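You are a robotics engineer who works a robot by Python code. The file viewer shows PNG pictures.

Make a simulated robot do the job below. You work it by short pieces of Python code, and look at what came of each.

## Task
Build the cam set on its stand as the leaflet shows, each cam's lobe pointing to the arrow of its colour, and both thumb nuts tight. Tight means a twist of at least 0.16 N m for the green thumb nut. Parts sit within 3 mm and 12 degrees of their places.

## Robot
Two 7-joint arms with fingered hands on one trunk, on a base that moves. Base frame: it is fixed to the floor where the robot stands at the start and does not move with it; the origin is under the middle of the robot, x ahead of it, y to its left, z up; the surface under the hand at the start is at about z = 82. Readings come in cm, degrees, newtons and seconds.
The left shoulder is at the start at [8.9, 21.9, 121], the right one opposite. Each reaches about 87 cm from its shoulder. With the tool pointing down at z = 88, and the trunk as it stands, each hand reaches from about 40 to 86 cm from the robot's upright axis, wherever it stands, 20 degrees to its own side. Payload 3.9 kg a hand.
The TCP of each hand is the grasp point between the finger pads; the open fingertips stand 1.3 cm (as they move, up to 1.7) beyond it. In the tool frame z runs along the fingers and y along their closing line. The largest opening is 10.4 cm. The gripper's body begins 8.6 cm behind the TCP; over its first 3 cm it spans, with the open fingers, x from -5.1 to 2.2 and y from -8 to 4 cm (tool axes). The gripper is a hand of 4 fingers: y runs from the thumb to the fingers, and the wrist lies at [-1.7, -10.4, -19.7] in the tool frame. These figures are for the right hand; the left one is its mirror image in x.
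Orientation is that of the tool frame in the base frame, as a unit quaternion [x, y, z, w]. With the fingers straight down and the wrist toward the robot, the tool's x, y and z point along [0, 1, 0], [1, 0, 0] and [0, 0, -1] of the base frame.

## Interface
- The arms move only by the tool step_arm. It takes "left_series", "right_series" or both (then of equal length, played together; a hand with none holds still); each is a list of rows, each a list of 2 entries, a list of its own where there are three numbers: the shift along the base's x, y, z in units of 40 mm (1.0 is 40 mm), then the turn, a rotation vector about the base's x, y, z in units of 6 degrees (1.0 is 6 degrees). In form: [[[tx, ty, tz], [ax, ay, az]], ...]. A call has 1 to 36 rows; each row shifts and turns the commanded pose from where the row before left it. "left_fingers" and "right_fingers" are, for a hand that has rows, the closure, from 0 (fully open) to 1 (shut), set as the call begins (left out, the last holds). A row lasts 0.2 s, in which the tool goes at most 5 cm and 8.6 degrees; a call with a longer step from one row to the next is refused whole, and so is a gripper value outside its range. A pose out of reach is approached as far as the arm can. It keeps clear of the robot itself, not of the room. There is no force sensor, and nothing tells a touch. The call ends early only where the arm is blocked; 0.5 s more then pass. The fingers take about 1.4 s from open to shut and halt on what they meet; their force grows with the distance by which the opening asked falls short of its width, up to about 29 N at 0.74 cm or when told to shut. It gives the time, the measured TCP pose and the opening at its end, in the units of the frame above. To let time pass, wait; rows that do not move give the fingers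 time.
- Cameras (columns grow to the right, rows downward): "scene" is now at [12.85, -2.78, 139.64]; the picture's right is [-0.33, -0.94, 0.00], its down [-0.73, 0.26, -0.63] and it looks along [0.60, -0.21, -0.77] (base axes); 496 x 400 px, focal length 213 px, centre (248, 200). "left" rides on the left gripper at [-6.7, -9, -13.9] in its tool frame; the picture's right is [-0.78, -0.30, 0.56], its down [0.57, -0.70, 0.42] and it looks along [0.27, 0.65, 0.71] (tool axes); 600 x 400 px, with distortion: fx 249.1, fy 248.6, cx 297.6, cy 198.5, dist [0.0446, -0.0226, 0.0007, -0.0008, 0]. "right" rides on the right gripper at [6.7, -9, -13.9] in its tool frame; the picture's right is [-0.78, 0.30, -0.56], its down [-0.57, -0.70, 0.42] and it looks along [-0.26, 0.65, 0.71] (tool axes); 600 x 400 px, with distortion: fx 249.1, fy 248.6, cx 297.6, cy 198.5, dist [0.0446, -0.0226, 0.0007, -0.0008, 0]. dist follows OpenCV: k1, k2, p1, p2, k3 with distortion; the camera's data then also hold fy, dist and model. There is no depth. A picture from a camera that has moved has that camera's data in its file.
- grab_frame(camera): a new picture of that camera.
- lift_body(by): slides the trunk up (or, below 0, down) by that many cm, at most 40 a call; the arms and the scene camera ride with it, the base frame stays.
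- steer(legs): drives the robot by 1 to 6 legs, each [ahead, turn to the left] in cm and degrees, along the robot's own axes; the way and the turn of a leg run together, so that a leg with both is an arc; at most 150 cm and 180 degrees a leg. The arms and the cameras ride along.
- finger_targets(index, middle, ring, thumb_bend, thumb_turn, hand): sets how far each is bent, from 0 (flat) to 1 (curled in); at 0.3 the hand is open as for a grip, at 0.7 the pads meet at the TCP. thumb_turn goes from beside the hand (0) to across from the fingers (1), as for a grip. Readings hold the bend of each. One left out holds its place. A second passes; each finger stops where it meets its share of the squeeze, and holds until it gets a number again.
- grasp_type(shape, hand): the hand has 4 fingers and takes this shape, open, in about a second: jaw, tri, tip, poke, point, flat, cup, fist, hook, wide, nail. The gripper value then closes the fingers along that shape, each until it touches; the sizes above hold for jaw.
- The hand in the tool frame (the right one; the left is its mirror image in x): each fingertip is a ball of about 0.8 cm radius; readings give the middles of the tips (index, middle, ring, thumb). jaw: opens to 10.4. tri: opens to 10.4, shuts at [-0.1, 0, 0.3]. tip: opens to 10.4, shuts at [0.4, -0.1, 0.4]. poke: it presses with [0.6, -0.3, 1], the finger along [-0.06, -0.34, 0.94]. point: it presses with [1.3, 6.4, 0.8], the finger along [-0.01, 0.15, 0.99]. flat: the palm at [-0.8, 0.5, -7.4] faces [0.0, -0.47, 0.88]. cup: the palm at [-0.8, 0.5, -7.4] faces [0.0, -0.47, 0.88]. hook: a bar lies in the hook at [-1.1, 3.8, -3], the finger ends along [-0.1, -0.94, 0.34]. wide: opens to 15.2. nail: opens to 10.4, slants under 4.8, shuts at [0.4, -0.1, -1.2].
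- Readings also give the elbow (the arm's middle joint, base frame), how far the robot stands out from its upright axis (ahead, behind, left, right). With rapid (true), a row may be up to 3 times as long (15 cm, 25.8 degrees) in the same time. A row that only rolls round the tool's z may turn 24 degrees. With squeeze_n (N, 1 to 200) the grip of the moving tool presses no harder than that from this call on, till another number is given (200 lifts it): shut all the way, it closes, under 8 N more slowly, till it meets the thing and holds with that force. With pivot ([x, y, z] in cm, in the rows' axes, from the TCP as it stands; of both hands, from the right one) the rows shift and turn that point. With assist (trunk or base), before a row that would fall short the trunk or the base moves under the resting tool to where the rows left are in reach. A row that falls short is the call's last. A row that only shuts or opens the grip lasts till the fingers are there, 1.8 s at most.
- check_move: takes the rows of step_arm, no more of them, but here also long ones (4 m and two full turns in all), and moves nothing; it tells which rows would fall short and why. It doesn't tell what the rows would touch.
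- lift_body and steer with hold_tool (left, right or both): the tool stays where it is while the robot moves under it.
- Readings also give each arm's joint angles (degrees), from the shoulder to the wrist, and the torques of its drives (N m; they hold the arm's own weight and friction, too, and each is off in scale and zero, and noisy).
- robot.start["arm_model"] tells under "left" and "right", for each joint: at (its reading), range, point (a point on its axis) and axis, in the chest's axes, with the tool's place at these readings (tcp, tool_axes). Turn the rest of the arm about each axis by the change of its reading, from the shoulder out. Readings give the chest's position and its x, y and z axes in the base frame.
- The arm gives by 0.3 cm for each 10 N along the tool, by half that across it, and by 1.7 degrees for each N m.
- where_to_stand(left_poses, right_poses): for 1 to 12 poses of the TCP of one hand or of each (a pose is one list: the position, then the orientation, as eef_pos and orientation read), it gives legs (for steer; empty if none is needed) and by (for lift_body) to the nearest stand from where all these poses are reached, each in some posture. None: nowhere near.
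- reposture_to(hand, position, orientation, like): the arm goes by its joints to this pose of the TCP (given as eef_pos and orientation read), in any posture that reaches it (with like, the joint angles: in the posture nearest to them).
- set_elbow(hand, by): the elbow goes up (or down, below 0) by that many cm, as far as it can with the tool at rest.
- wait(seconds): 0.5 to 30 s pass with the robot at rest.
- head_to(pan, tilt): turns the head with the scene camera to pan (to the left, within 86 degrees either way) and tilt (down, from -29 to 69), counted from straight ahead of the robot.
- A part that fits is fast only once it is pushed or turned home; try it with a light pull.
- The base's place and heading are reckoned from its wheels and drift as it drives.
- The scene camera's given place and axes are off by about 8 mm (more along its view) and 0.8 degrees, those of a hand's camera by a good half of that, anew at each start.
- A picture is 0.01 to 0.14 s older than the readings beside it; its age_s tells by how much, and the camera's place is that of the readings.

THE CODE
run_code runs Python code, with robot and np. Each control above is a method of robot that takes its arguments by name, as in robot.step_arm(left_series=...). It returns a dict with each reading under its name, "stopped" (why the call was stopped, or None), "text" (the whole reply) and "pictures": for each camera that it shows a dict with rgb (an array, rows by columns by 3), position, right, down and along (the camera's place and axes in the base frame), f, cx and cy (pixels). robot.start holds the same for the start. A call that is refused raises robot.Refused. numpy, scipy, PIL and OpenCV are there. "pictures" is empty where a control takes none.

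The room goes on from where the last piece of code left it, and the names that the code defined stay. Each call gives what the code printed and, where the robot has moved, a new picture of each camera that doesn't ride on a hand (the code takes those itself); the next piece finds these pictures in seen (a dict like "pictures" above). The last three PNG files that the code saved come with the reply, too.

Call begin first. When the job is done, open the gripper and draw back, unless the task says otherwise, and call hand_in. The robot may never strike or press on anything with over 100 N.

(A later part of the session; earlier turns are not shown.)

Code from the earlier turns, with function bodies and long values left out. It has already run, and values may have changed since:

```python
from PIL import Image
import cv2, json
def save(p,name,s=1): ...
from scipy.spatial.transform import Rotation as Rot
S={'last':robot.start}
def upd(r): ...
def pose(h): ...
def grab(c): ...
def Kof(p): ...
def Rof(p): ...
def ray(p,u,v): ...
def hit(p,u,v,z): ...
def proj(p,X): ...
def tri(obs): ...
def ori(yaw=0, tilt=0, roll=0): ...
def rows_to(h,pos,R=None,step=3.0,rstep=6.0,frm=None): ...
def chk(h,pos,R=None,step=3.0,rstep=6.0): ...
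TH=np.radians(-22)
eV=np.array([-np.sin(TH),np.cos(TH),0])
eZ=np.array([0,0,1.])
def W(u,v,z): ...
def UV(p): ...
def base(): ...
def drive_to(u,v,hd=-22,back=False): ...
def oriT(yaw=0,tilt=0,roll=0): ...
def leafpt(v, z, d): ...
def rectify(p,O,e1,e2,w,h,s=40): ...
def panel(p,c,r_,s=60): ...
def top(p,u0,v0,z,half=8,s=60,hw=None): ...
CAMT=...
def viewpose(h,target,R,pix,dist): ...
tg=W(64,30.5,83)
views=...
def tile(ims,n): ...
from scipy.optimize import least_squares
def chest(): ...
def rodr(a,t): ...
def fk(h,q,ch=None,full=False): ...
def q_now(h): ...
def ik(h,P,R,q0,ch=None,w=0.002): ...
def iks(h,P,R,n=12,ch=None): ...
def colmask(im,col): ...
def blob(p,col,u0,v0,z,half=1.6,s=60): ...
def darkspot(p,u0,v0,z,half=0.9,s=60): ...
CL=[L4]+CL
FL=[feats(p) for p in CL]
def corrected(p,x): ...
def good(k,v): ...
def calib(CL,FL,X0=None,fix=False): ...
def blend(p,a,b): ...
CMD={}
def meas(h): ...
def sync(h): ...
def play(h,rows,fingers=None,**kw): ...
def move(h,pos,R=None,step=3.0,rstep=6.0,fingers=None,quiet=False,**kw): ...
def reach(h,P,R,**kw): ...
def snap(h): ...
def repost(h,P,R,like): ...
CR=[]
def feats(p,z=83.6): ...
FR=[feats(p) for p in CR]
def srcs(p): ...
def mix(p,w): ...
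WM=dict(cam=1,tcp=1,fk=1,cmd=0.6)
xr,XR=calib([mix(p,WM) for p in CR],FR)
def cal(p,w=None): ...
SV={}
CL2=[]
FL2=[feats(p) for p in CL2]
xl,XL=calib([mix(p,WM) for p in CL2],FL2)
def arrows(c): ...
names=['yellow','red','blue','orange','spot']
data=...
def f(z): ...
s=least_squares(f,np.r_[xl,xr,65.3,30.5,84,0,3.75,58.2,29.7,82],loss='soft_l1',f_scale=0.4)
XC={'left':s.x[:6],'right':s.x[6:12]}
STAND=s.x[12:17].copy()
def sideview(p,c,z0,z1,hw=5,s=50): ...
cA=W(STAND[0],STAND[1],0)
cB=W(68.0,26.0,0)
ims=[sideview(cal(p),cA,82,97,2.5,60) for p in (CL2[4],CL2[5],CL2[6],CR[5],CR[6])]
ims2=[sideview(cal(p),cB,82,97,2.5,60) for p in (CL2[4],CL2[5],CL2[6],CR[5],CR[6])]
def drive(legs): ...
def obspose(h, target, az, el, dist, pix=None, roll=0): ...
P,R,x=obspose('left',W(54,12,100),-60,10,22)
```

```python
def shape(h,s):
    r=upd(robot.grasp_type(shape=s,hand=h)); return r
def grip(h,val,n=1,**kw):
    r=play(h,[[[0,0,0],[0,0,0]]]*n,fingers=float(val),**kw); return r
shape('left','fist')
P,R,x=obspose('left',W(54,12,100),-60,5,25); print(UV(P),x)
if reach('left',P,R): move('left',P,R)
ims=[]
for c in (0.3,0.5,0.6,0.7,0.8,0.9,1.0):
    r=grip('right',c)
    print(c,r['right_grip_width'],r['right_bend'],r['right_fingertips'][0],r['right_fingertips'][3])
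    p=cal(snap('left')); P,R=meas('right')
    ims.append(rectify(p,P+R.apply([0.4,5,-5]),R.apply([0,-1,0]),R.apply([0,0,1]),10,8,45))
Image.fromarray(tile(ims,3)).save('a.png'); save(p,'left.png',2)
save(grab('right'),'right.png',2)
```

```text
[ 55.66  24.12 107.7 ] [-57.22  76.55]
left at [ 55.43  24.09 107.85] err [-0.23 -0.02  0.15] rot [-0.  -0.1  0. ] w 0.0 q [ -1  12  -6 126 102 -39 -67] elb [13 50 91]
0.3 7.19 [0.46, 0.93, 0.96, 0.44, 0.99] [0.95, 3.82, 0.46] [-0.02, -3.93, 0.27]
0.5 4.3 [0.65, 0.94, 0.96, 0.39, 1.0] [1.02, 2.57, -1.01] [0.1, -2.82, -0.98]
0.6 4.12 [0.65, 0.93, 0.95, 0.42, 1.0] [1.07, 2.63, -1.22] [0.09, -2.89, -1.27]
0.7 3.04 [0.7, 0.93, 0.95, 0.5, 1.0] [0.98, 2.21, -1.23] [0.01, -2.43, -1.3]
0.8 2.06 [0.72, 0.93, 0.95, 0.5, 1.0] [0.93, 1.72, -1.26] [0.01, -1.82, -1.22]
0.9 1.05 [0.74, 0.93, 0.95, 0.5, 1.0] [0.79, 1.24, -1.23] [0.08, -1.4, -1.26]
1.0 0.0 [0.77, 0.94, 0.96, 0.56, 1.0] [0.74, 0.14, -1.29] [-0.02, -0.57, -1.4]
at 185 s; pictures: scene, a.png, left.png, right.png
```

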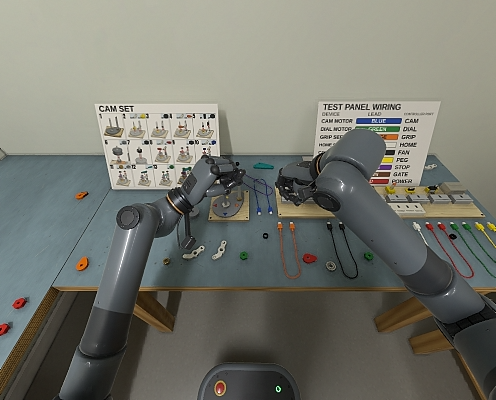

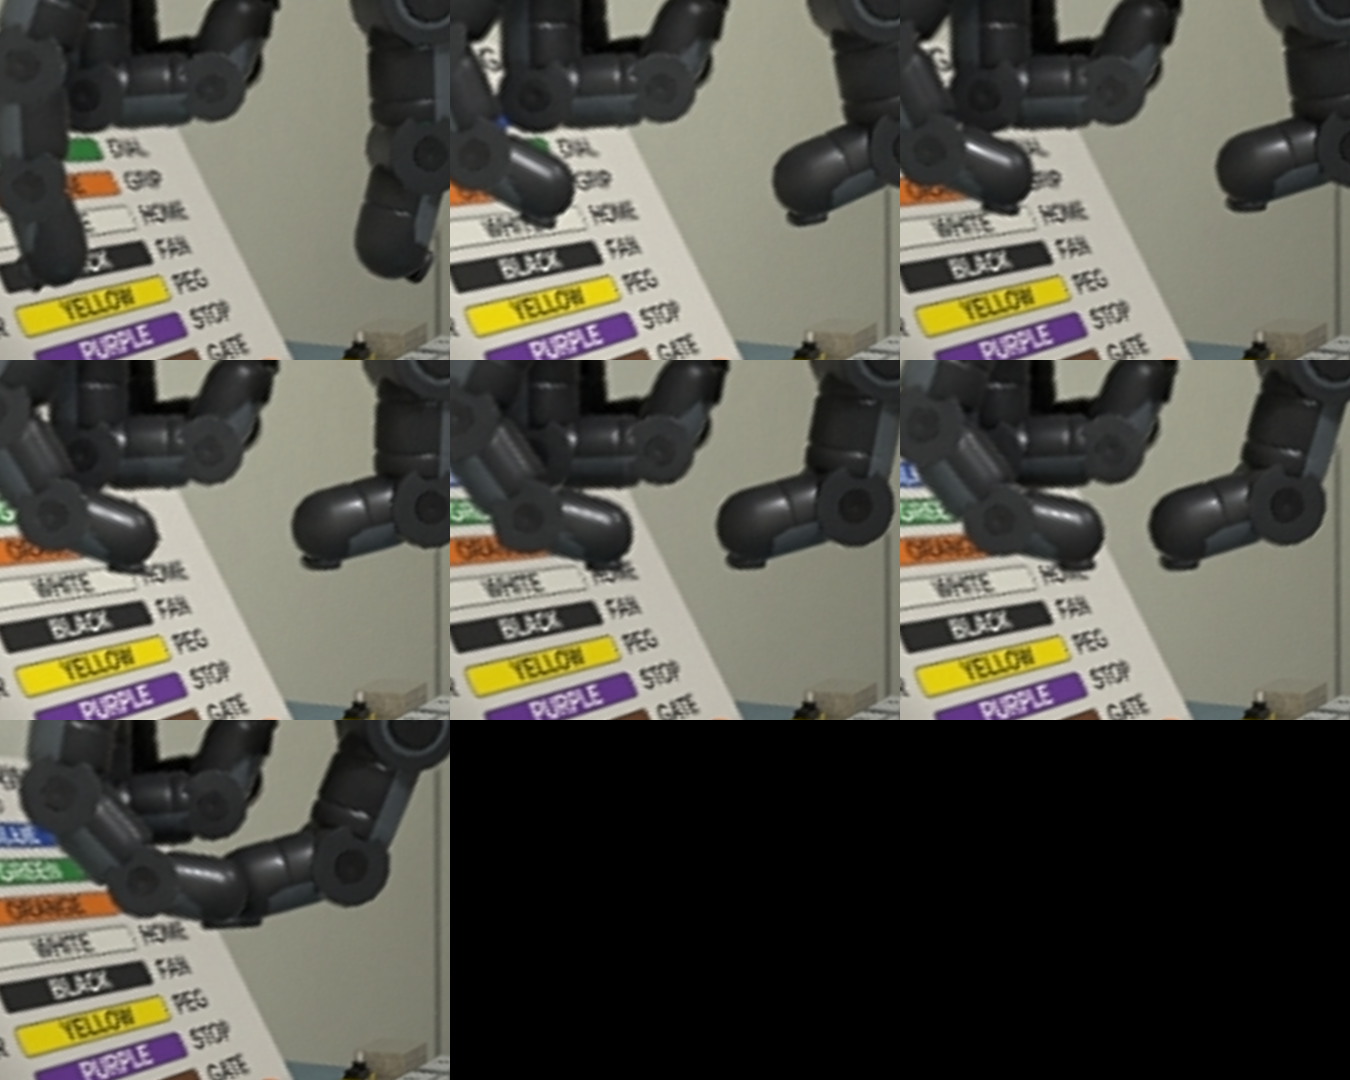

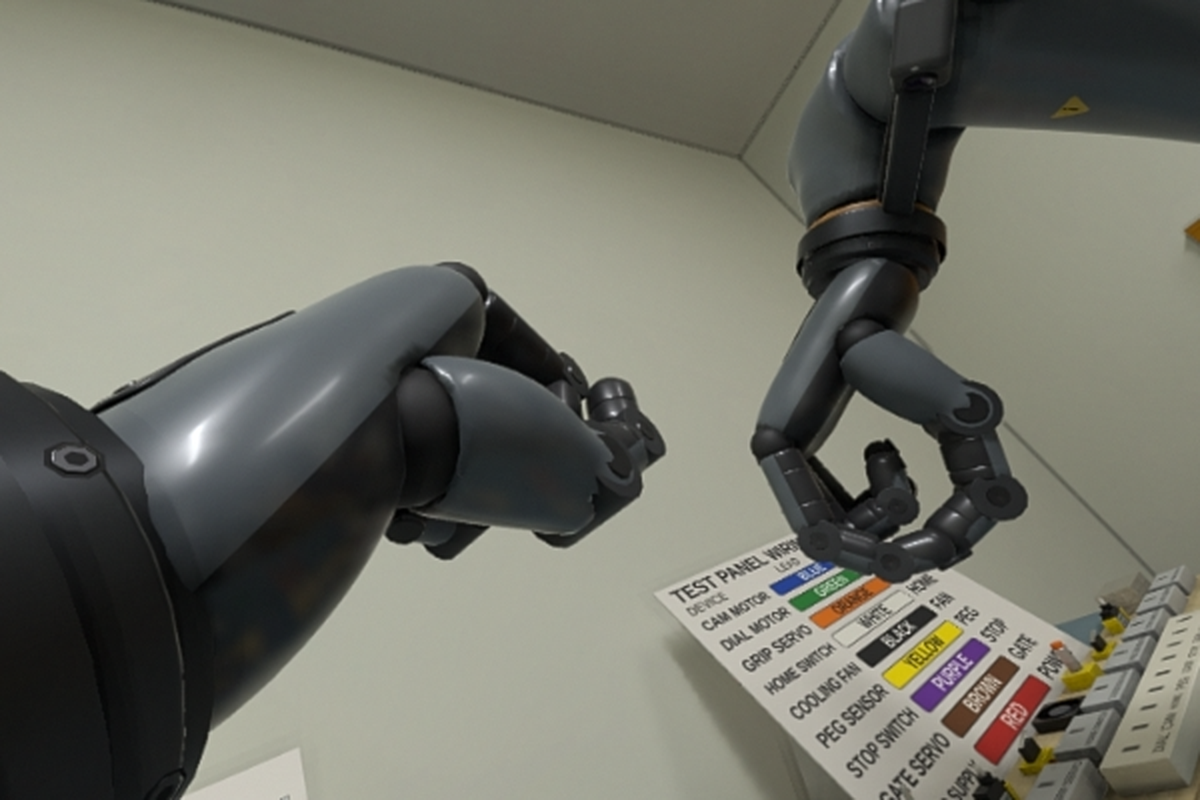

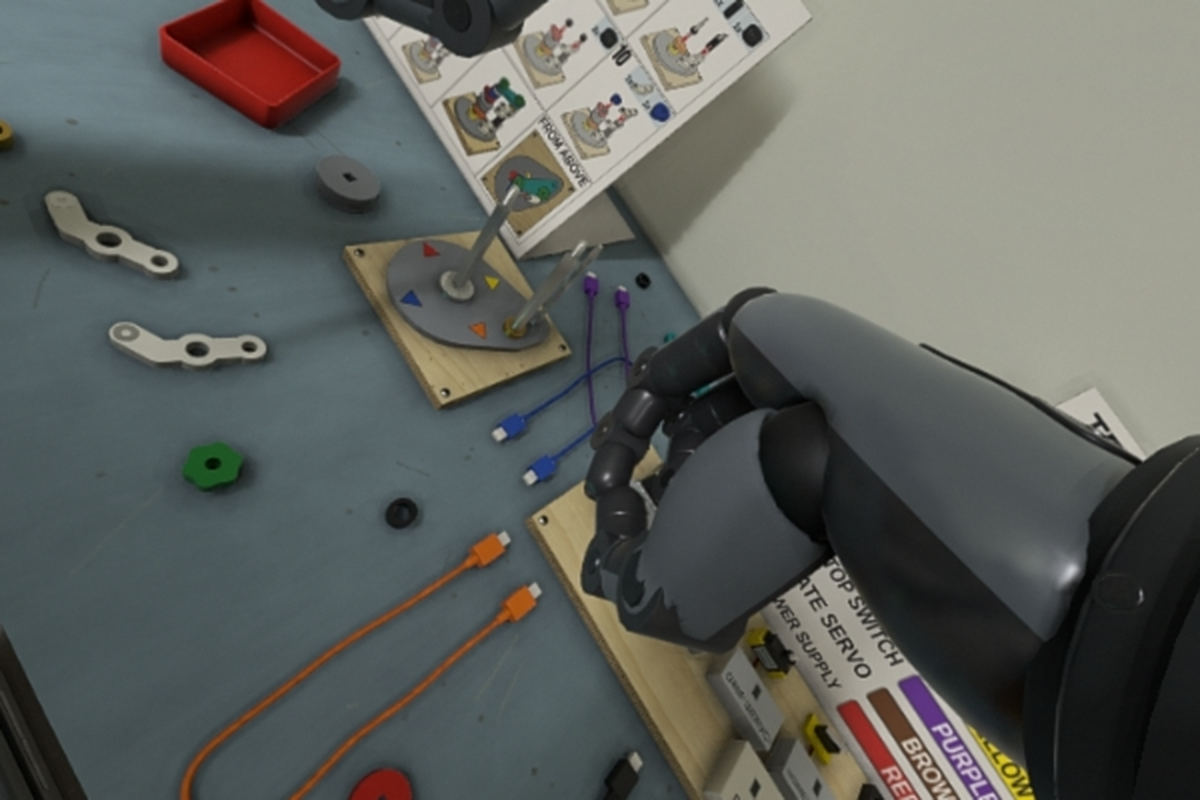

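```python
ims=[];own=[]
for sh in ('tip','tri'):
  shape('right',sh)
  for c in (0.6,0.7,0.8):
    r=grip('right',c)
    print(sh,c,r['right_grip_width'],r['right_bend'],r['right_fingertips'])
    p=cal(snap('left')); P,R=meas('right')
    ims.append(rectify(p,P+R.apply([0.4,5,-6]),R.apply([0,-1,0]),R.apply([0,0,1]),10,8,45))
    own.append(cv2.resize(grab('right')['rgb'][170:320,230:380],(450,450),interpolation=cv2.INTER_CUBIC))
Image.fromarray(tile(ims,3)).save('a.png');Image.fromarray(tile(own,3)).save('b.png')
```

```text
tip 0.6 3.95 [0.55, 0.93, 0.95, 0.56, 1.0] [[0.93, 2.71, 0.35], [-1.16, -0.3, -4.48], [-2.95, -0.66, -5.35], [-0.01, -3.0, 0.24]]
tip 0.7 2.87 [0.59, 0.93, 0.95, 0.59, 1.0] [[0.94, 2.05, 0.35], [-1.11, -0.41, -4.53], [-2.95, -0.66, -5.35], [0.02, -2.38, 0.33]]
tip 0.8 2.15 [0.7, 0.93, 0.96, 0.62, 1.0] [[0.76, 1.07, 0.14], [-1.12, -0.3, -4.57], [-3.0, -0.72, -5.49], [0.04, -1.52, 0.12]]
tri 0.6 4.14 [0.54, 0.54, 0.95, 0.53, 1.0] [[0.91, 2.81, 0.46], [-1.1, 2.8, 0.28], [-2.96, -0.71, -5.34], [0.08, -2.85, 0.29]]
tri 0.7 2.82 [0.61, 0.6, 0.96, 0.6, 1.0] [[0.82, 2.07, 0.45], [-1.11, 2.01, 0.29], [-2.93, -0.71, -5.47], [0.0, -1.81, 0.15]]
tri 0.8 2.0 [0.66, 0.64, 0.96, 0.63, 1.0] [[0.84, 1.5, 0.27], [-1.09, 1.72, 0.23], [-2.93, -0.71, -5.47], [0.05, -1.2, 0.16]]
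at 194 s; pictures: scene, a.png, b.png
```

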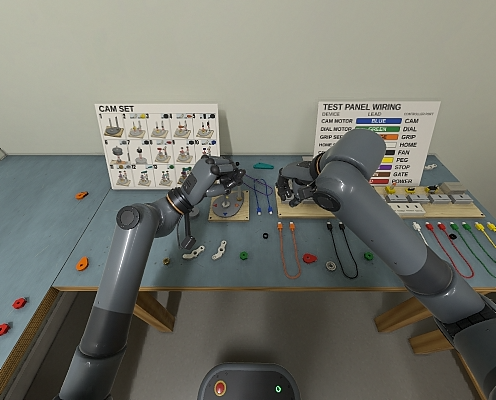

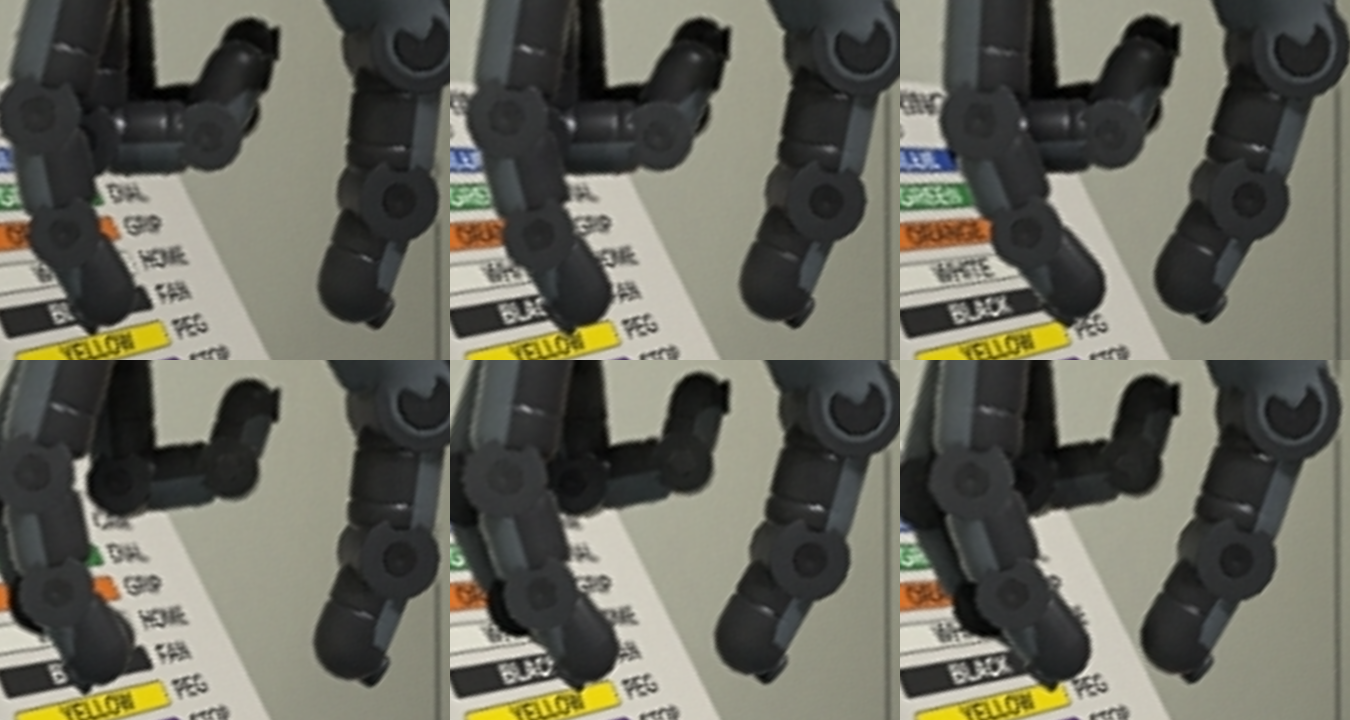

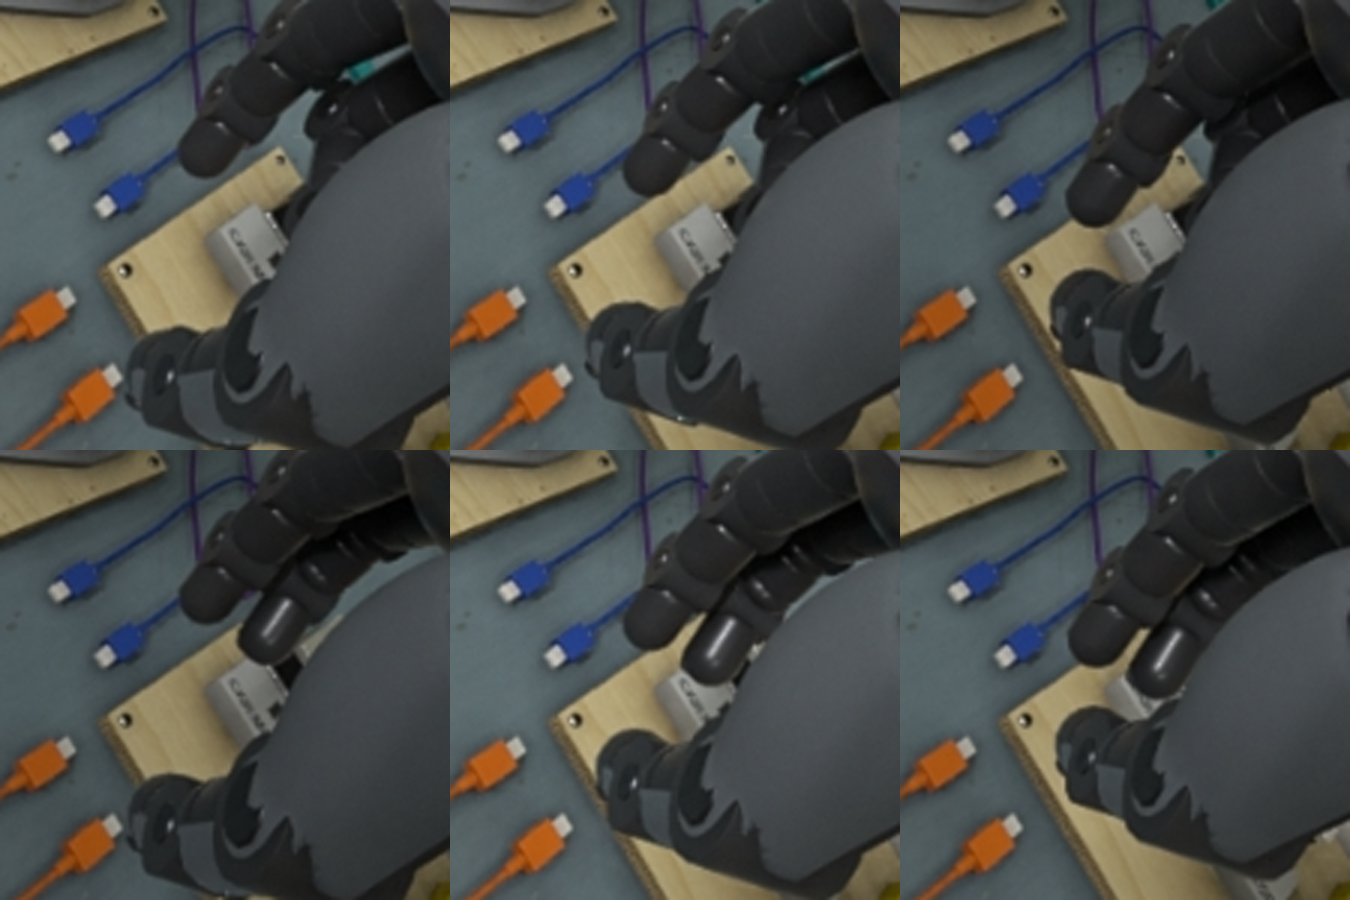

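```python
from PIL import ImageDraw
ZT=81.93
def locstand(p,verbose=True):
    X=arrows(STAND); obs=[]
    for i,c in enumerate(names[:4]):
        u,v,_=UV(X[i]); b=blob(p,c,u,v,STAND[2],half=2)
        if b and 0.76<b[1]<0.92: obs.append((i,UV(b[0])[:2]))
    if len(obs)<2: print('few arrows',len(obs)); return None
    def f(x):
        A=arrows([x[0],x[1],0,x[2],STAND[4]]); return np.r_[np.concatenate([UV(A[i])[:2]-o for i,o in obs]),0.002*(x[2]-STAND[3])]
    s=least_squares(f,[STAND[0],STAND[1],STAND[3]])
    if verbose: print('stand',s.x,'n',len(obs),'res',np.abs(s.fun).max().round(3))
    return s.x
def gridtop(p,u0,v0,z,half=4,s=80,marks=(),gain=1.0):
    a=top(p,u0,v0,z,half,s)
    if gain!=1: a=(255*(a/255.)**(1/gain)).astype(np.uint8)
    im=Image.fromarray(a); d=ImageDraw.Draw(im)
    px=lambda u,v:((v0+half-v)*s-.5,(u0+half-u)*s-.5)
    for k in range(int(np.ceil(u0-half)),int(u0+half)+1):
        y=px(k,0)[1]; d.line([(0,y),(12,y)],fill=(255,255,0)); d.text((14,y-5),str(k),fill=(255,255,0))
    for k in range(int(np.ceil(v0-half)),int(v0+half)+1):
        x=px(0,k)[0]; d.line([(x,0),(x,12)],fill=(255,255,0)); d.text((x-6,14),str(k),fill=(255,255,0))
    for u,v,r_ in marks:
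        x,y=px(u,v); d.ellipse([x-r_*s,y-r_*s,x+r_*s,y+r_*s],outline=(255,0,255))
    return np.array(im)
shape('right','nail')
P,R,x=obspose('left',W(49.5,30,82),-40,30,26); print(UV(P),x)
move('left',W(50,42,108),oriT(-45,50))
if reach('left',P,R): move('left',P,R)
R=oriT(62,0);P=viewpose('right',W(49.5,30,82),R,(170,230),27); print(UV(P))
pl=cal(snap('left')); save(pl,'left.png',2); locstand(pl)
pr=cal(snap('right')); locstand(pr)
Image.fromarray(np.hstack([gridtop(p,49.5,30.5,82.7,5,70) for p in (pl,pr)])).save('a.png')
```

```text
[49.48 40.02 93.41] [-36.8   51.52]
left at [ 49.88  41.86 108.07] err [-0.12 -0.14  0.07] rot [-0.  -0.1  0.1] w 0.0 q [-27  62  22 144 107 -22 -35] elb [  3  70 108]
left at [49.39 40.   93.44] err [-0.09 -0.01  0.03] rot [ 0.2 -0.1 -0.1] w 0.0 q [-29  48  -2 137 102 -12 -60] elb [ -1  66 102]
[56.36 25.47 93.22]
few arrows 0
stand [65.51 30.45  0.41] n 4 res 0.019
at 201 s; pictures: scene, left.png, a.png
```

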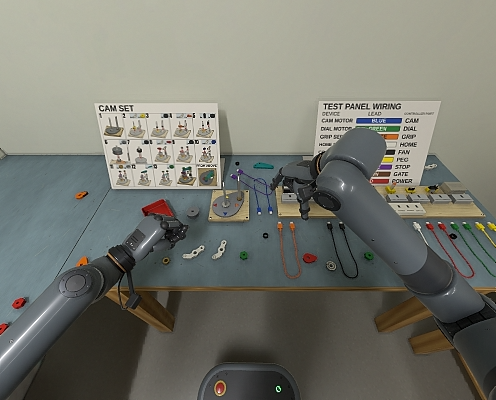

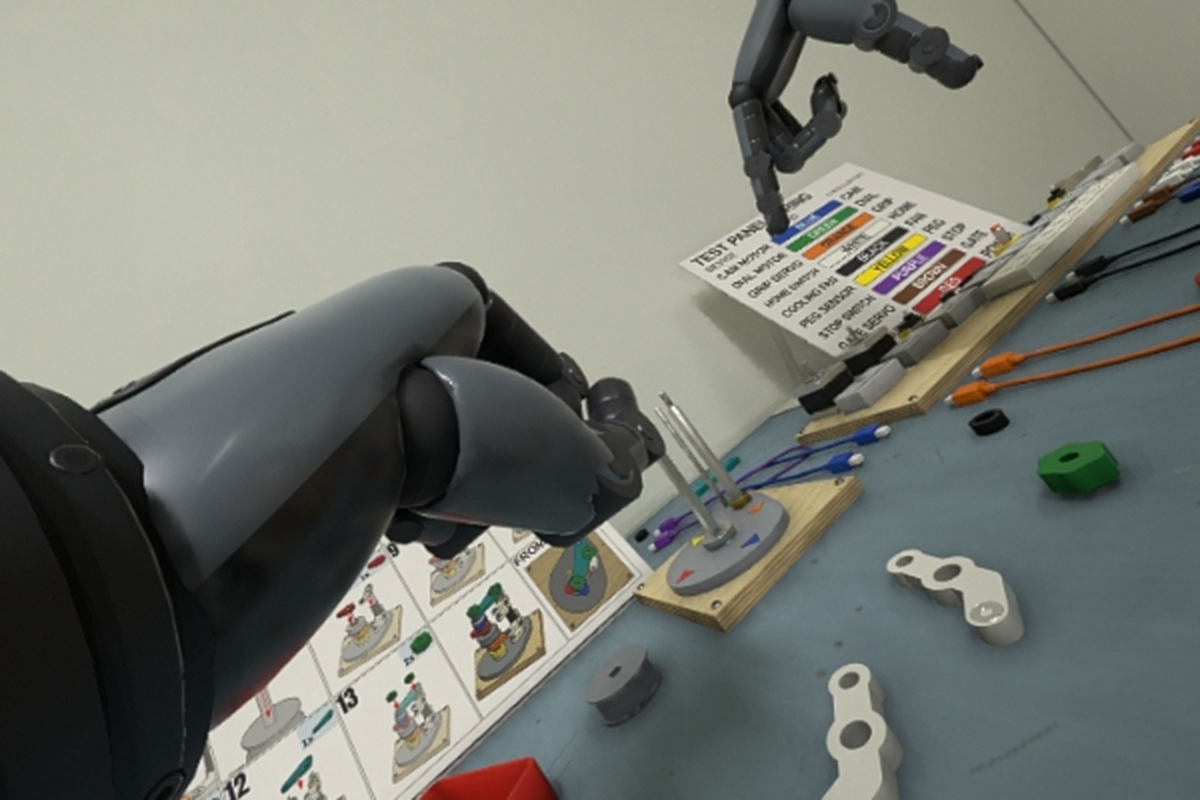

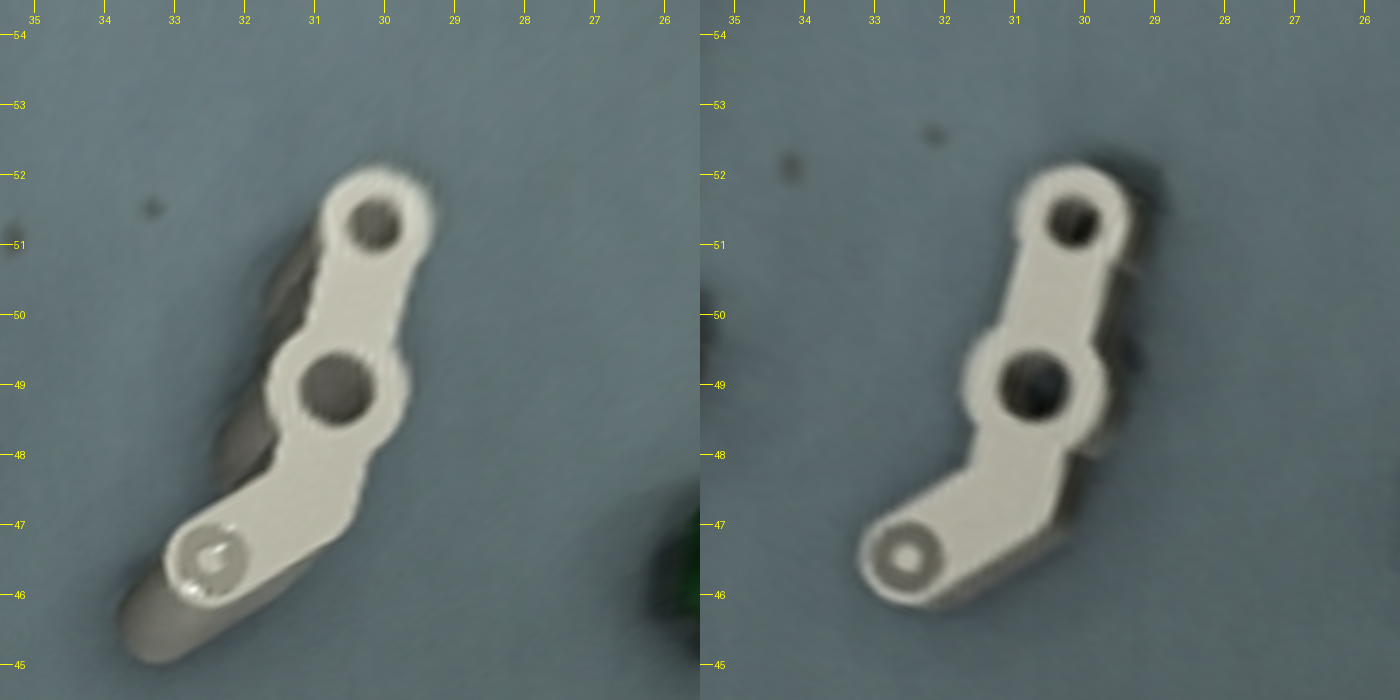

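```python
from scipy.ndimage import map_coordinates, gaussian_filter1d
def mkmodel(draw,t,half=5.0,s=200,ds=0.12):
    n=int(2*half*s); im=np.zeros((n,n),np.uint8)
    class D:
        P=staticmethod(lambda x,y:(int(round(((x+half)*s-.5)*16)),int(round(((y+half)*s-.5)*16))))
        def circ(self,x,y,r,c=255): cv2.circle(im,self.P(x,y),int(r*s*16),c,-1,shift=4)
        def poly(self,pts,c=255): cv2.fillPoly(im,[np.array([self.P(*p) for p in pts])],c,shift=4)
        def hull(self,cs):
            a=np.linspace(0,2*np.pi,180); pts=np.vstack([np.c_[x+r*np.cos(a),y+r*np.sin(a)] for x,y,r in cs]).astype(np.float32)
            self.poly(cv2.convexHull(pts)[:,0])
        def sq(self,w): self.poly([(-w/2,-w/2),(w/2,-w/2),(w/2,w/2),(-w/2,w/2)],0)
    draw(D())
    cs,hi=cv2.findContours(im,cv2.RETR_CCOMP,cv2.CHAIN_APPROX_NONE)
    g=cv2.GaussianBlur(im.astype(np.float32),(0,0),6); gy,gx=np.gradient(g)
    P=[];N=[];H=[];loops=[]
    for c,h in zip(cs,hi[0]):
        c=c[:,0]; loops.append((c[::8]+.5)/s-half); c=c[::int(ds*s*0.9)]
        nn=-np.c_[gx[c[:,1],c[:,0]],gy[c[:,1],c[:,0]]]; nn/=np.linalg.norm(nn,axis=1)[:,None]
        P.append((c+.5)/s-half);N.append(nn);H+= [h[3]>=0]*len(c)
    er=cv2.erode(im,np.ones((int(.2*s),)*2,np.uint8)); yy,xx=np.nonzero(er[::20,::20])
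    return dict(P=np.vstack(P),N=np.vstack(N),H=np.array(H),t=t,loops=loops,inner=(np.c_[xx,yy]*20+.5)/s-half)
def d_lever(d):
    d.hull([(2.4,0,.65),(-1.55,0,.65)]); d.hull([(-1.55,0,.65),(-2.82,1.18,.67)]); d.circ(0,0,1.02); d.circ(2.4,0,.82); d.circ(0,0,.53,0); d.circ(2.4,0,.38,0)
def d_cam(d): d.hull([(0,0,1.5),(2.05,0,.65)]); d.sq(0.77)
def ringd(ro,ri):
    def f(d): d.circ(0,0,ro); d.circ(0,0,ri,0)
    return f
MOD=dict(lever=mkmodel(d_lever,0.8),cam=mkmodel(d_cam,0.8),spacer=mkmodel(ringd(0.9,0.53),0.8))
RT=Rot.from_euler('z',TH)
def ppose(u,v,z,ang): return W(u,v,z),RT*Rot.from_euler('z',ang,degrees=True)   # origin: middle of the top face
def pdesc(T):
    R=RT.inv()*T[1]; x=R.apply([1,0,0]); z=R.apply([0,0,1])
    return np.r_[UV(T[0]),np.degrees(np.arctan2(x[1],x[0])),np.degrees(np.arcsin(z[0])),np.degrees(np.arcsin(z[1]))]
def samp(p,xy):
    if '_sp' not in p:
        from scipy.ndimage import spline_filter
        p['_sp']=[spline_filter(p['rgb'][...,k].astype(float)) for k in range(3)]
    sh=xy.shape[:-1]; c=[xy[...,1].ravel(),xy[...,0].ravel()]
    return np.stack([map_coordinates(a,c,prefilter=False,mode='nearest') for a in p['_sp']],-1).reshape(*sh,3)
def edgepts(m,T,p,bottom):
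    P3=np.c_[m['P'],np.zeros(len(m['P']))];N3=np.c_[m['N'],np.zeros(len(m['P']))]
    cl=T[1].inv().apply(p['position']-T[0]); facing=((cl-P3)*N3).sum(1)>0
    kind=np.where(facing,1,0)  # 0: top edge against the background, 1: crease to own wall
    if bottom:
        k=facing&~m['H']; P3=np.vstack([P3,P3[k]-[0,0,m['t']]]);N3=np.vstack([N3,N3[k]]);kind=np.r_[kind,[2]*k.sum()]
    return P3,N3,kind
def fit(m,T,ps,dof='xya',rng=(4,2.5,1.5,1.2),bottom=False,col=None,tol=45,verbose=True,crease=1.0):
    idx=[{'x':0,'y':1,'z':2,'p':3,'q':4,'a':5}[c] for c in dof]
    def ap(T,x):
        d=np.zeros(6);d[idx]=x; return T[0]+d[:3],Rot.from_rotvec(d[3:]*0.3)*T[1]
    for Rg in rng:
        obs=[]
        for ip,p in enumerate(ps):
            P3,N3,kind=edgepts(m,T,p,bottom)
            X=T[0]+T[1].apply(P3); a=proj(p,X); tn=proj(p,X+0.02*T[1].apply(np.c_[-N3[:,1],N3[:,0],N3[:,2]]))-a; b=proj(p,X+0.02*T[1].apply(N3))-a
            tn/=np.linalg.norm(tn,axis=1)[:,None]; n=np.c_[tn[:,1],-tn[:,0]]; n*=np.sign((n*b).sum(1))[:,None]
            ci=samp(p,proj(p,T[0]+T[1].apply(np.c_[m['inner'],np.zeros(len(m['inner']))])))
            c0=np.median(ci,0) if col is None else np.array(col[ip] if np.ndim(col)==2 else col,float)
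            ss=np.arange(-Rg-1.5,Rg+1.51,0.2)
            pr=sum(samp(p,a[:,None]+ss[None,:,None]*n[:,None]+k*tn[:,None]) for k in (-.6,0,.6))/3
            dist=np.linalg.norm(pr-c0,axis=2)
            g=np.linalg.norm(np.gradient(pr,axis=1),axis=2)/0.2*(np.where(kind[:,None]==2,1,np.gradient(dist,axis=1)>0))
            din=np.roll(dist,7,axis=1)
            sc=g*np.exp(-0.5*(ss/Rg/0.8)**2)*np.where(kind[:,None]==2,1,din<tol); sc[:,np.abs(ss)>Rg]=0
            j=sc.argmax(1); ii=np.arange(len(j)); gm=g[ii,j]; ok=(sc[ii,j]>3)&(np.abs(ss[j])<Rg-0.15)
            ok&=(a[:,0]>2)&(a[:,0]<597)&(a[:,1]>2)&(a[:,1]<397)
            if 'occ' in p: ok&=~p['occ'][np.clip(a[:,1].round().astype(int),0,399),np.clip(a[:,0].round().astype(int),0,599)]
            den=g[ii,j-1]-2*gm+g[ii,np.minimum(j+1,len(ss)-1)]; sub=np.clip(0.5*(g[ii,j-1]-g[ii,np.minimum(j+1,len(ss)-1)])/np.where(den<-1e-6,den,-1e9),-1,1)*0.2
            w=np.minimum(gm/20,1)*np.where(kind==1,crease,1)
            obs.append((p,P3[ok],(a+(ss[j]+sub)[:,None]*n)[ok],n[ok],w[ok]))
        def f(x):
            T2=ap(T,x); return np.r_[np.concatenate([((proj(p,T2[0]+T2[1].apply(P3))-e)*n).sum(1)*w for p,P3,e,n,w in obs if len(P3)]),x*0.5]
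        s=least_squares(f,np.zeros(len(idx)),loss='cauchy',f_scale=0.25*max(1,Rg/1.5)); T=ap(T,s.x)
    if verbose: print('fit',pdesc(T),'n',[len(o[1]) for o in obs],'of',len(m['P']),'med',np.median(np.abs(s.fun)).round(2))
    return T
def crop(p,c,half=4,n=500,items=(),lines=(),gain=1.0):
    # upright virtual view centred on c, half = half width in cm at c
    d=np.array(c)-p['position']; d/=np.linalg.norm(d); e1=np.cross(d,eZ); e1/=np.linalg.norm(e1); e2=np.cross(d,e1); s=n/2/half
    a=rectify(p,np.array(c)-half*e1-half*e2,e1,e2,2*half+1e-6,2*half+1e-6,s)
    if gain!=1: a=(255*(a/255.)**(1/gain)).astype(np.uint8)
    a=np.ascontiguousarray(a); L=np.linalg.norm(np.array(c)-p['position'])
    def px(X):
        Y=np.atleast_2d(X)-p['position']; k=L/(Y@d); return np.c_[(Y@e1*k+half)*s-.5,(Y@e2*k+half)*s-.5]
    for m,T in items:
        P3,_,kind=edgepts(m,T,p,True)
        for (x,y),k in zip(px(T[0]+T[1].apply(P3)),kind): cv2.circle(a,(int(round(x*16)),int(round(y*16))),18,(255,0,255) if k<2 else (0,255,255),-1,cv2.LINE_AA,4)
    for X in lines:
        for x,y in px(X): cv2.circle(a,(int(round(x*16)),int(round(y*16))),14,(0,255,0),-1,cv2.LINE_AA,4)
    return a
def out(ims,name='a.png',n=None): Image.fromarray(tile(ims,n or len(ims))).save(name)
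T1=fit(MOD['lever'],ppose(49,30.7,82.7,-13),[pl,pr],'xyzpqa')
pa=cal(SV['a']); Tr=fit(MOD['cam'],ppose(46.4,5,82.7,-90),[pa])
out([crop(p,T1[0],4,500,[(MOD['lever'],T1)]) for p in (pl,pr)]+[crop(pa,Tr[0],3,500,[(MOD['cam'],Tr)])])
```

```text
fit [ 48.94  30.7   82.72 -13.1    0.2    0.04] n [190, 185] of 190 med 0.16
fit [ 46.27   5.04  82.7  -91.13   0.     0.  ] n [128] of 128 med 0.23
at 201 s; pictures: a.png
```

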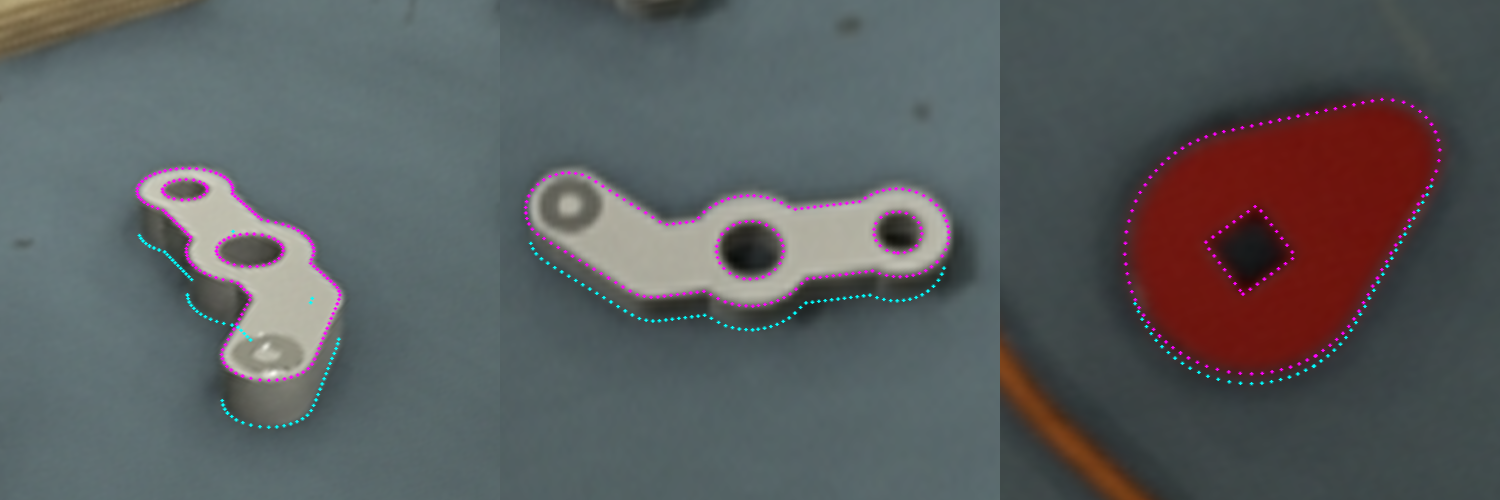

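```python
ZT=81.91
STAND[[0,1,3]]=[65.51,30.45,0.41]
def tips(h):
    t=np.array(S['last'][h+'_fingertips']); return t[0],t[3]
def sg(h): return 1 if h=='right' else -1
def skew(h,w): return sg(h)*np.degrees(np.arctan2(0.92,w+1.55))
def pinchpose(h,c,az,w,z,mid=None):
    R=oriT(az-skew(h,w),0)
    mid=np.array([0.47*sg(h),-0.06,0]) if mid is None else np.array([mid[0],mid[1],0])
    P=np.array(c)-R.apply(mid); P[2]=z; return P,R
def tipw(h):
    P,R=meas(h); a,b=tips(h); return P+R.apply(a),P+R.apply(b)
P,R,x=obspose('left',W(49,30.7,82),-25,25,30); print(UV(P),x)
if reach('left',P,R): move('left',P,R)
grip('right',0.55);r=grip('right',0.69); print(r['right_grip_width'],tips('right'))
P,R=pinchpose('right',T1[0],-13.1+90,2.04,90)
move('right',P+[0,0,6],R)
move('right',P-[0,0,6.5],R)
pl=cal(snap('left'));pr=cal(snap('right'))
print([UV(x) for x in tipw('right')],tips('right'))
out([crop(p,T1[0]+[0,0,1],5,600,[(MOD['lever'],T1)],[np.array(tipw('right'))]) for p in (pl,pr)])
```

```text
[42.22 42.27 94.53] [-21.94  56.53]
left at [42.13 42.19 94.47] err [-0.09 -0.08 -0.06] rot [-0.   0.   0.1] w 0.0 q [ -52   37    9  144  152  -12 -116] elb [-11  60 105]
3.13 (array([ 0.87,  2.2 , -1.22]), array([ 0.08, -2.44, -1.28]))
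right at [49.19 30.62 96.06] err [-0.19  0.09  0.06] rot [-0.1  0.2  0.3] w 3.15 q [ 39  23 -47 120  44 -83  13] elb [ 31  -7 100]
right at [49.17 30.49 83.57] err [-0.22 -0.05  0.07] rot [0.  0.3 0.2] w 3.15 q [ 30  24 -55 111  35 -67   8] elb [27 -8 97]
[array([49.41, 32.98, 84.82]), array([47.98, 28.36, 84.85])] (array([ 0.93,  2.32, -1.25]), array([ 0.08, -2.44, -1.28]))
at 211 s; pictures: scene, a.png
```

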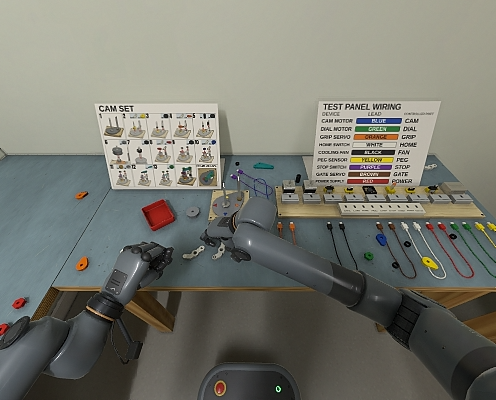

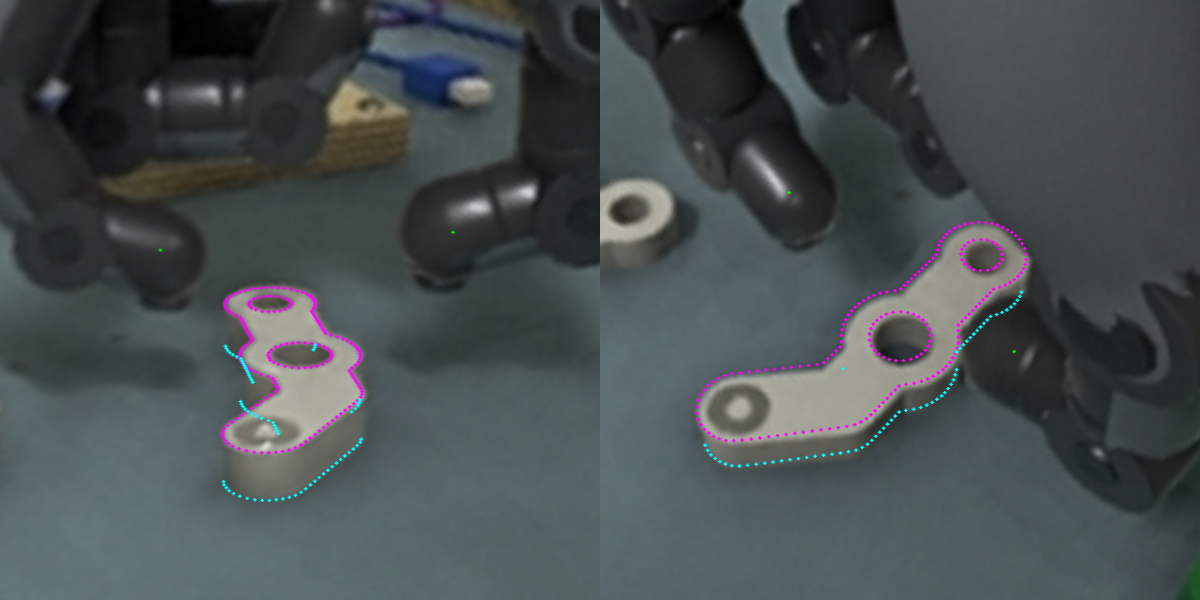

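```python
def nudge(h,g=0.3):
    p,R=meas(h); p0,R0=CMD[h]
    CMD[h]=(p0+g*(p-p0),Rot.from_rotvec(g*(R*R0.inv()).as_rotvec())*R0)
_move=move
def move(h,pos,R=None,free=True,**kw):
    r=_move(h,pos,R,**kw)
    if free and not r['stopped']: nudge(h,0.3)
    return r
CMD['right']=(CMD['right'][0]+W(-0.2,0.03,0.05),CMD['right'][1])
P,R=pinchpose('right',T1[0],-13.1+90,2.04,ZT-0.36)
move('right',P+[0,0,0.6],R,step=1)
move('right',P,R,step=0.3,free=False)
p0=cal(snap('left'))
r=grip('right',1.0,squeeze_n=5); print(r['right_grip_width'],tips('right'))
p1=cal(snap('left'))
move('right',P+[0,0,3.2],R,step=0.8)
pl=cal(snap('left'));pr=cal(snap('right')); print(S['last']['right_grip_width'],tips('right'))
out([crop(p0,T1[0],4,450),crop(p1,T1[0],4,450),crop(pl,T1[0]+[0,0,3],4,450),crop(pr,T1[0]+[0,0,3],4,450)],n=2)
```

```text
right at [49.43 30.52 82.19] err [ 0.04 -0.01  0.04] rot [0.  0.2 0.2] w 3.15 q [ 30  24 -56 109  34 -65   7] elb [27 -8 97]
right at [49.39 30.46 81.65] err [-0.   -0.07  0.1 ] rot [-0.   0.3  0.2] w 3.15 q [ 29  24 -56 108  34 -64   7] elb [27 -8 97]
1.43 (array([ 0.77,  1.18, -1.09]), array([-0.07, -1.8 , -1.24]))
right at [49.39 30.61 84.81] err [0.   0.07 0.06] rot [0.1 0.2 0.2] w 1.37 q [ 31  24 -54 112  36 -68   8] elb [28 -8 97]
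1.37 (array([ 0.74,  1.22, -1.15]), array([-0.07, -1.8 , -1.24]))
at 216 s; pictures: scene, a.png
```

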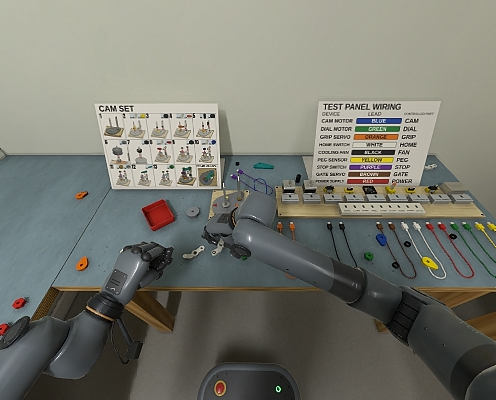

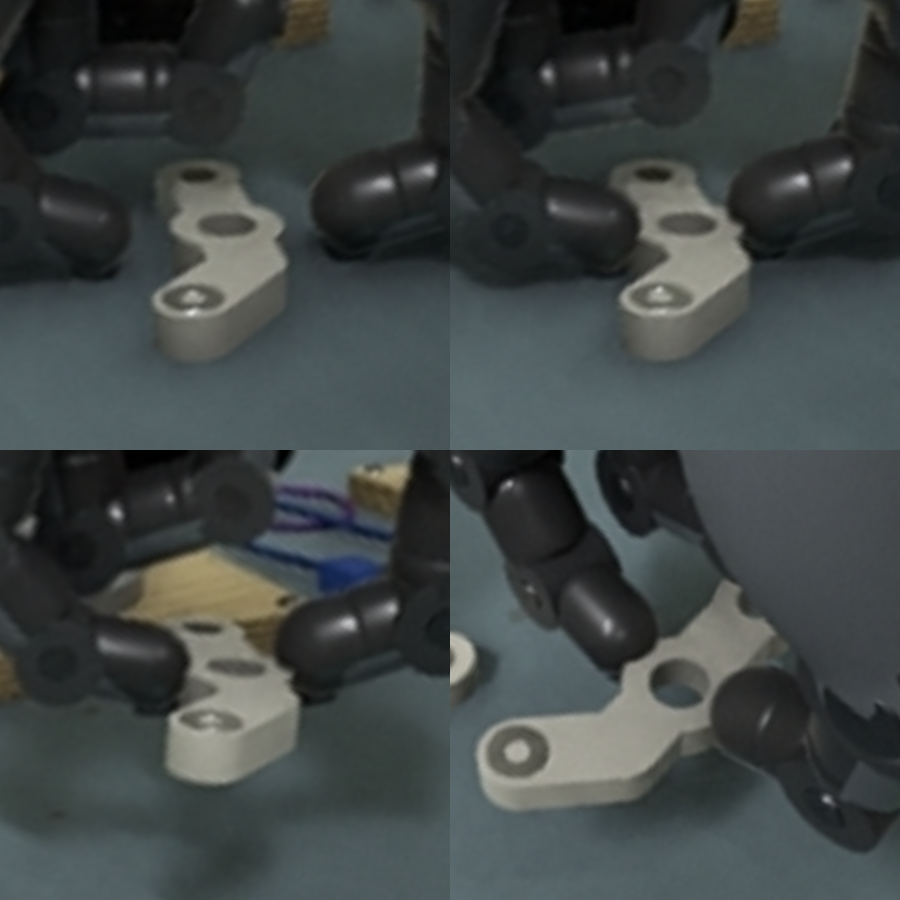

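```python
T=(T1[0]+W(0,-0.2,3.1),Rot.from_rotvec(eV*0.12)*T1[1])
T=fit(MOD['lever'],T,[pl,pr],'xyzpqa',rng=(6,4,3,2,1.5,1.2))
out([crop(p,T[0],4,600,[(MOD['lever'],T)],[np.array(tipw('right'))]) for p in (pl,pr)])
P,R=meas('right'); print(R.inv().apply(T[0]-P))
```

```text
fit [ 48.73  30.5   85.86 -11.4   -1.81  -6.87] n [169, 120] of 190 med 0.29
[ 0.54 -0.4  -1.05]
at 216 s; pictures: a.png
```

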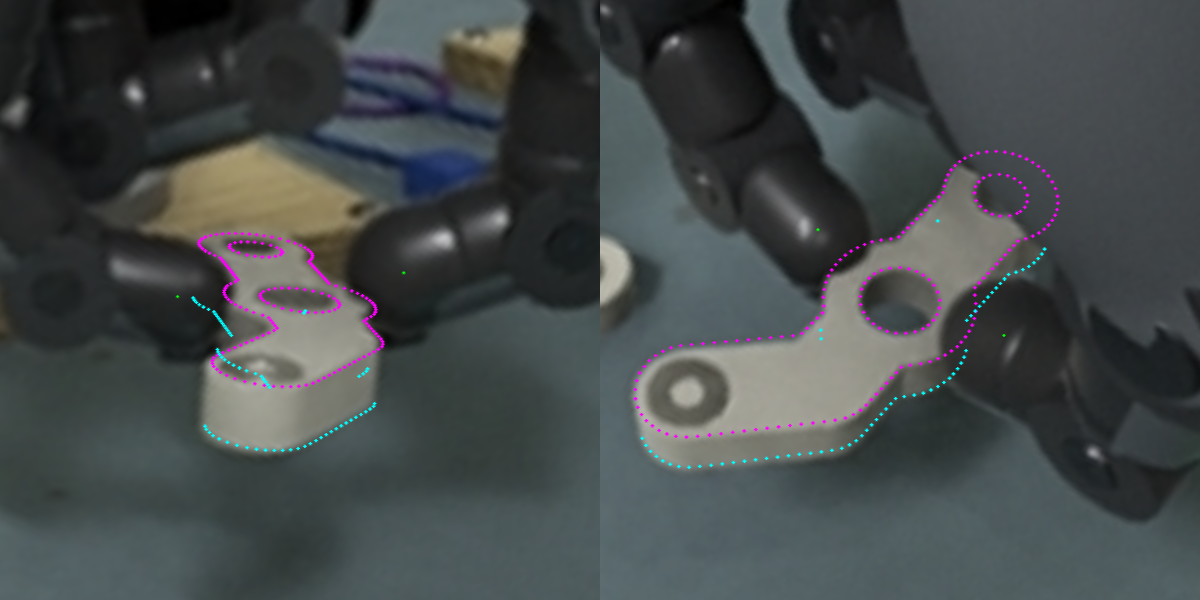

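```python
def spt(du,dv,z):
    a=np.radians(STAND[3]); return W(STAND[0]+du*np.cos(a)-dv*np.sin(a),STAND[1]+du*np.sin(a)+dv*np.cos(a),z)
POST={'A':(0,0),'B':(2.72,-4.59),'C':(5.12,-4.59)}
def postlines():
    L=[]
    for k,top_ in (('A',94.95),('B',94.95),('C',94.2)):
        L.append(np.array([spt(*POST[k],z) for z in np.arange(top_,84,-0.25)]))
    L.append(arrows(STAND)); return L
def hpose(p):  # best estimate of the tool pose when picture p (calibrated) was taken
    q=mix(p['raw'],WM); t,M=CAMT[p['hand']]; R=Rot.from_matrix(Rof(q)@M.T); return q['position']-R.apply(t),R
def look(h):
    raw=snap(h); p=cal(raw); p['raw']=raw; return p
def inhand(T,H): return H[1].inv().apply(T[0]-H[0]),H[1].inv()*T[1]
def fromhand(G,H): return H[0]+H[1].apply(G[0]),H[1]*G[1]
def handfor(G,T): R=T[1]*G[1].inv(); return T[0]-R.apply(G[0]),R
pl=look('left');pr=look('right')
T=fit(MOD['lever'],T,[pl,pr],'xyzpqa',rng=(2,1.5,1.2),bottom=True,crease=0.5)
G=inhand(T,hpose(pr)); print(G[0])
P,R=meas('right'); move('right',P+[0,0,15],None)
Tg=(spt(*POST['B'],94.95+0.8+1.0),ppose(0,0,0,STAND[3])[1])
P,R=handfor(G,Tg)
move('right',P+[0,0,3],R); move('right',P,R,step=1)
OBS=obspose('left',spt(1.5,-2.5,94.5),-25,25,25,pix=(460,190)); print(UV(OBS[0]),OBS[2])
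if reach('left',*OBS[:2]): move('left',*OBS[:2])
pl=look('left');pr=look('right'); locstand(pl);locstand(pr)
T=fromhand(G,hpose(pr)); print(pdesc(T))
T=fit(MOD['lever'],T,[pl,pr],'xyzpqa',rng=(3,2,1.5,1.2),bottom=True,crease=0.5)
out([crop(p,T[0]-[0,0,2],5,700,[(MOD['lever'],T)],postlines()) for p in (pl,pr)]); save(pl,'left.png',1.5)
```

```text
fit [ 48.71  30.49  85.86 -11.17  -1.84  -6.22] n [218, 176] of 190 med 0.23
[ 0.59 -0.39 -1.05]
right at [49.36 30.53 99.84] err [-0.03 -0.08  0.03] rot [0.  0.2 0.1] w 1.37 q [ 42  22 -43 121  46 -87  14] elb [ 33  -6 101]
right at [68.88 26.03 98.64] err [-0.04  0.05 -0.02] rot [0.1 0.1 0.1] w 1.23 q [ 66  17 -38  68  67 -81 -26] elb [ 39  -1 111]
right at [68.96 26.01 95.64] err [ 0.04  0.04 -0.03] rot [ 0.1 -0.1  0. ] w 1.11 q [ 64  16 -39  67  66 -78 -28] elb [ 39  -1 110]
[ 63.31  41.13 100.22] [-11.05  40.01]
left hand would fall short: row 8 (row 8: joint 3, 5 at its end (1 is at the shoulder); short by 1.0 cm and 2.0 degrees; another posture of the arm reaches the last pose; with assist the robot looks for a place from which the rows are in reach)
few arrows 0
stand [65.38 30.43  0.24] n 3 res 0.012
[68.35 25.89 96.72  0.39 -0.05 -0.08]
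fit [68.33 25.87 96.61  1.56  0.74 -3.5 ] n [142, 98] of 190 med 0.17
at 220 s; pictures: scene, a.png, left.png
```

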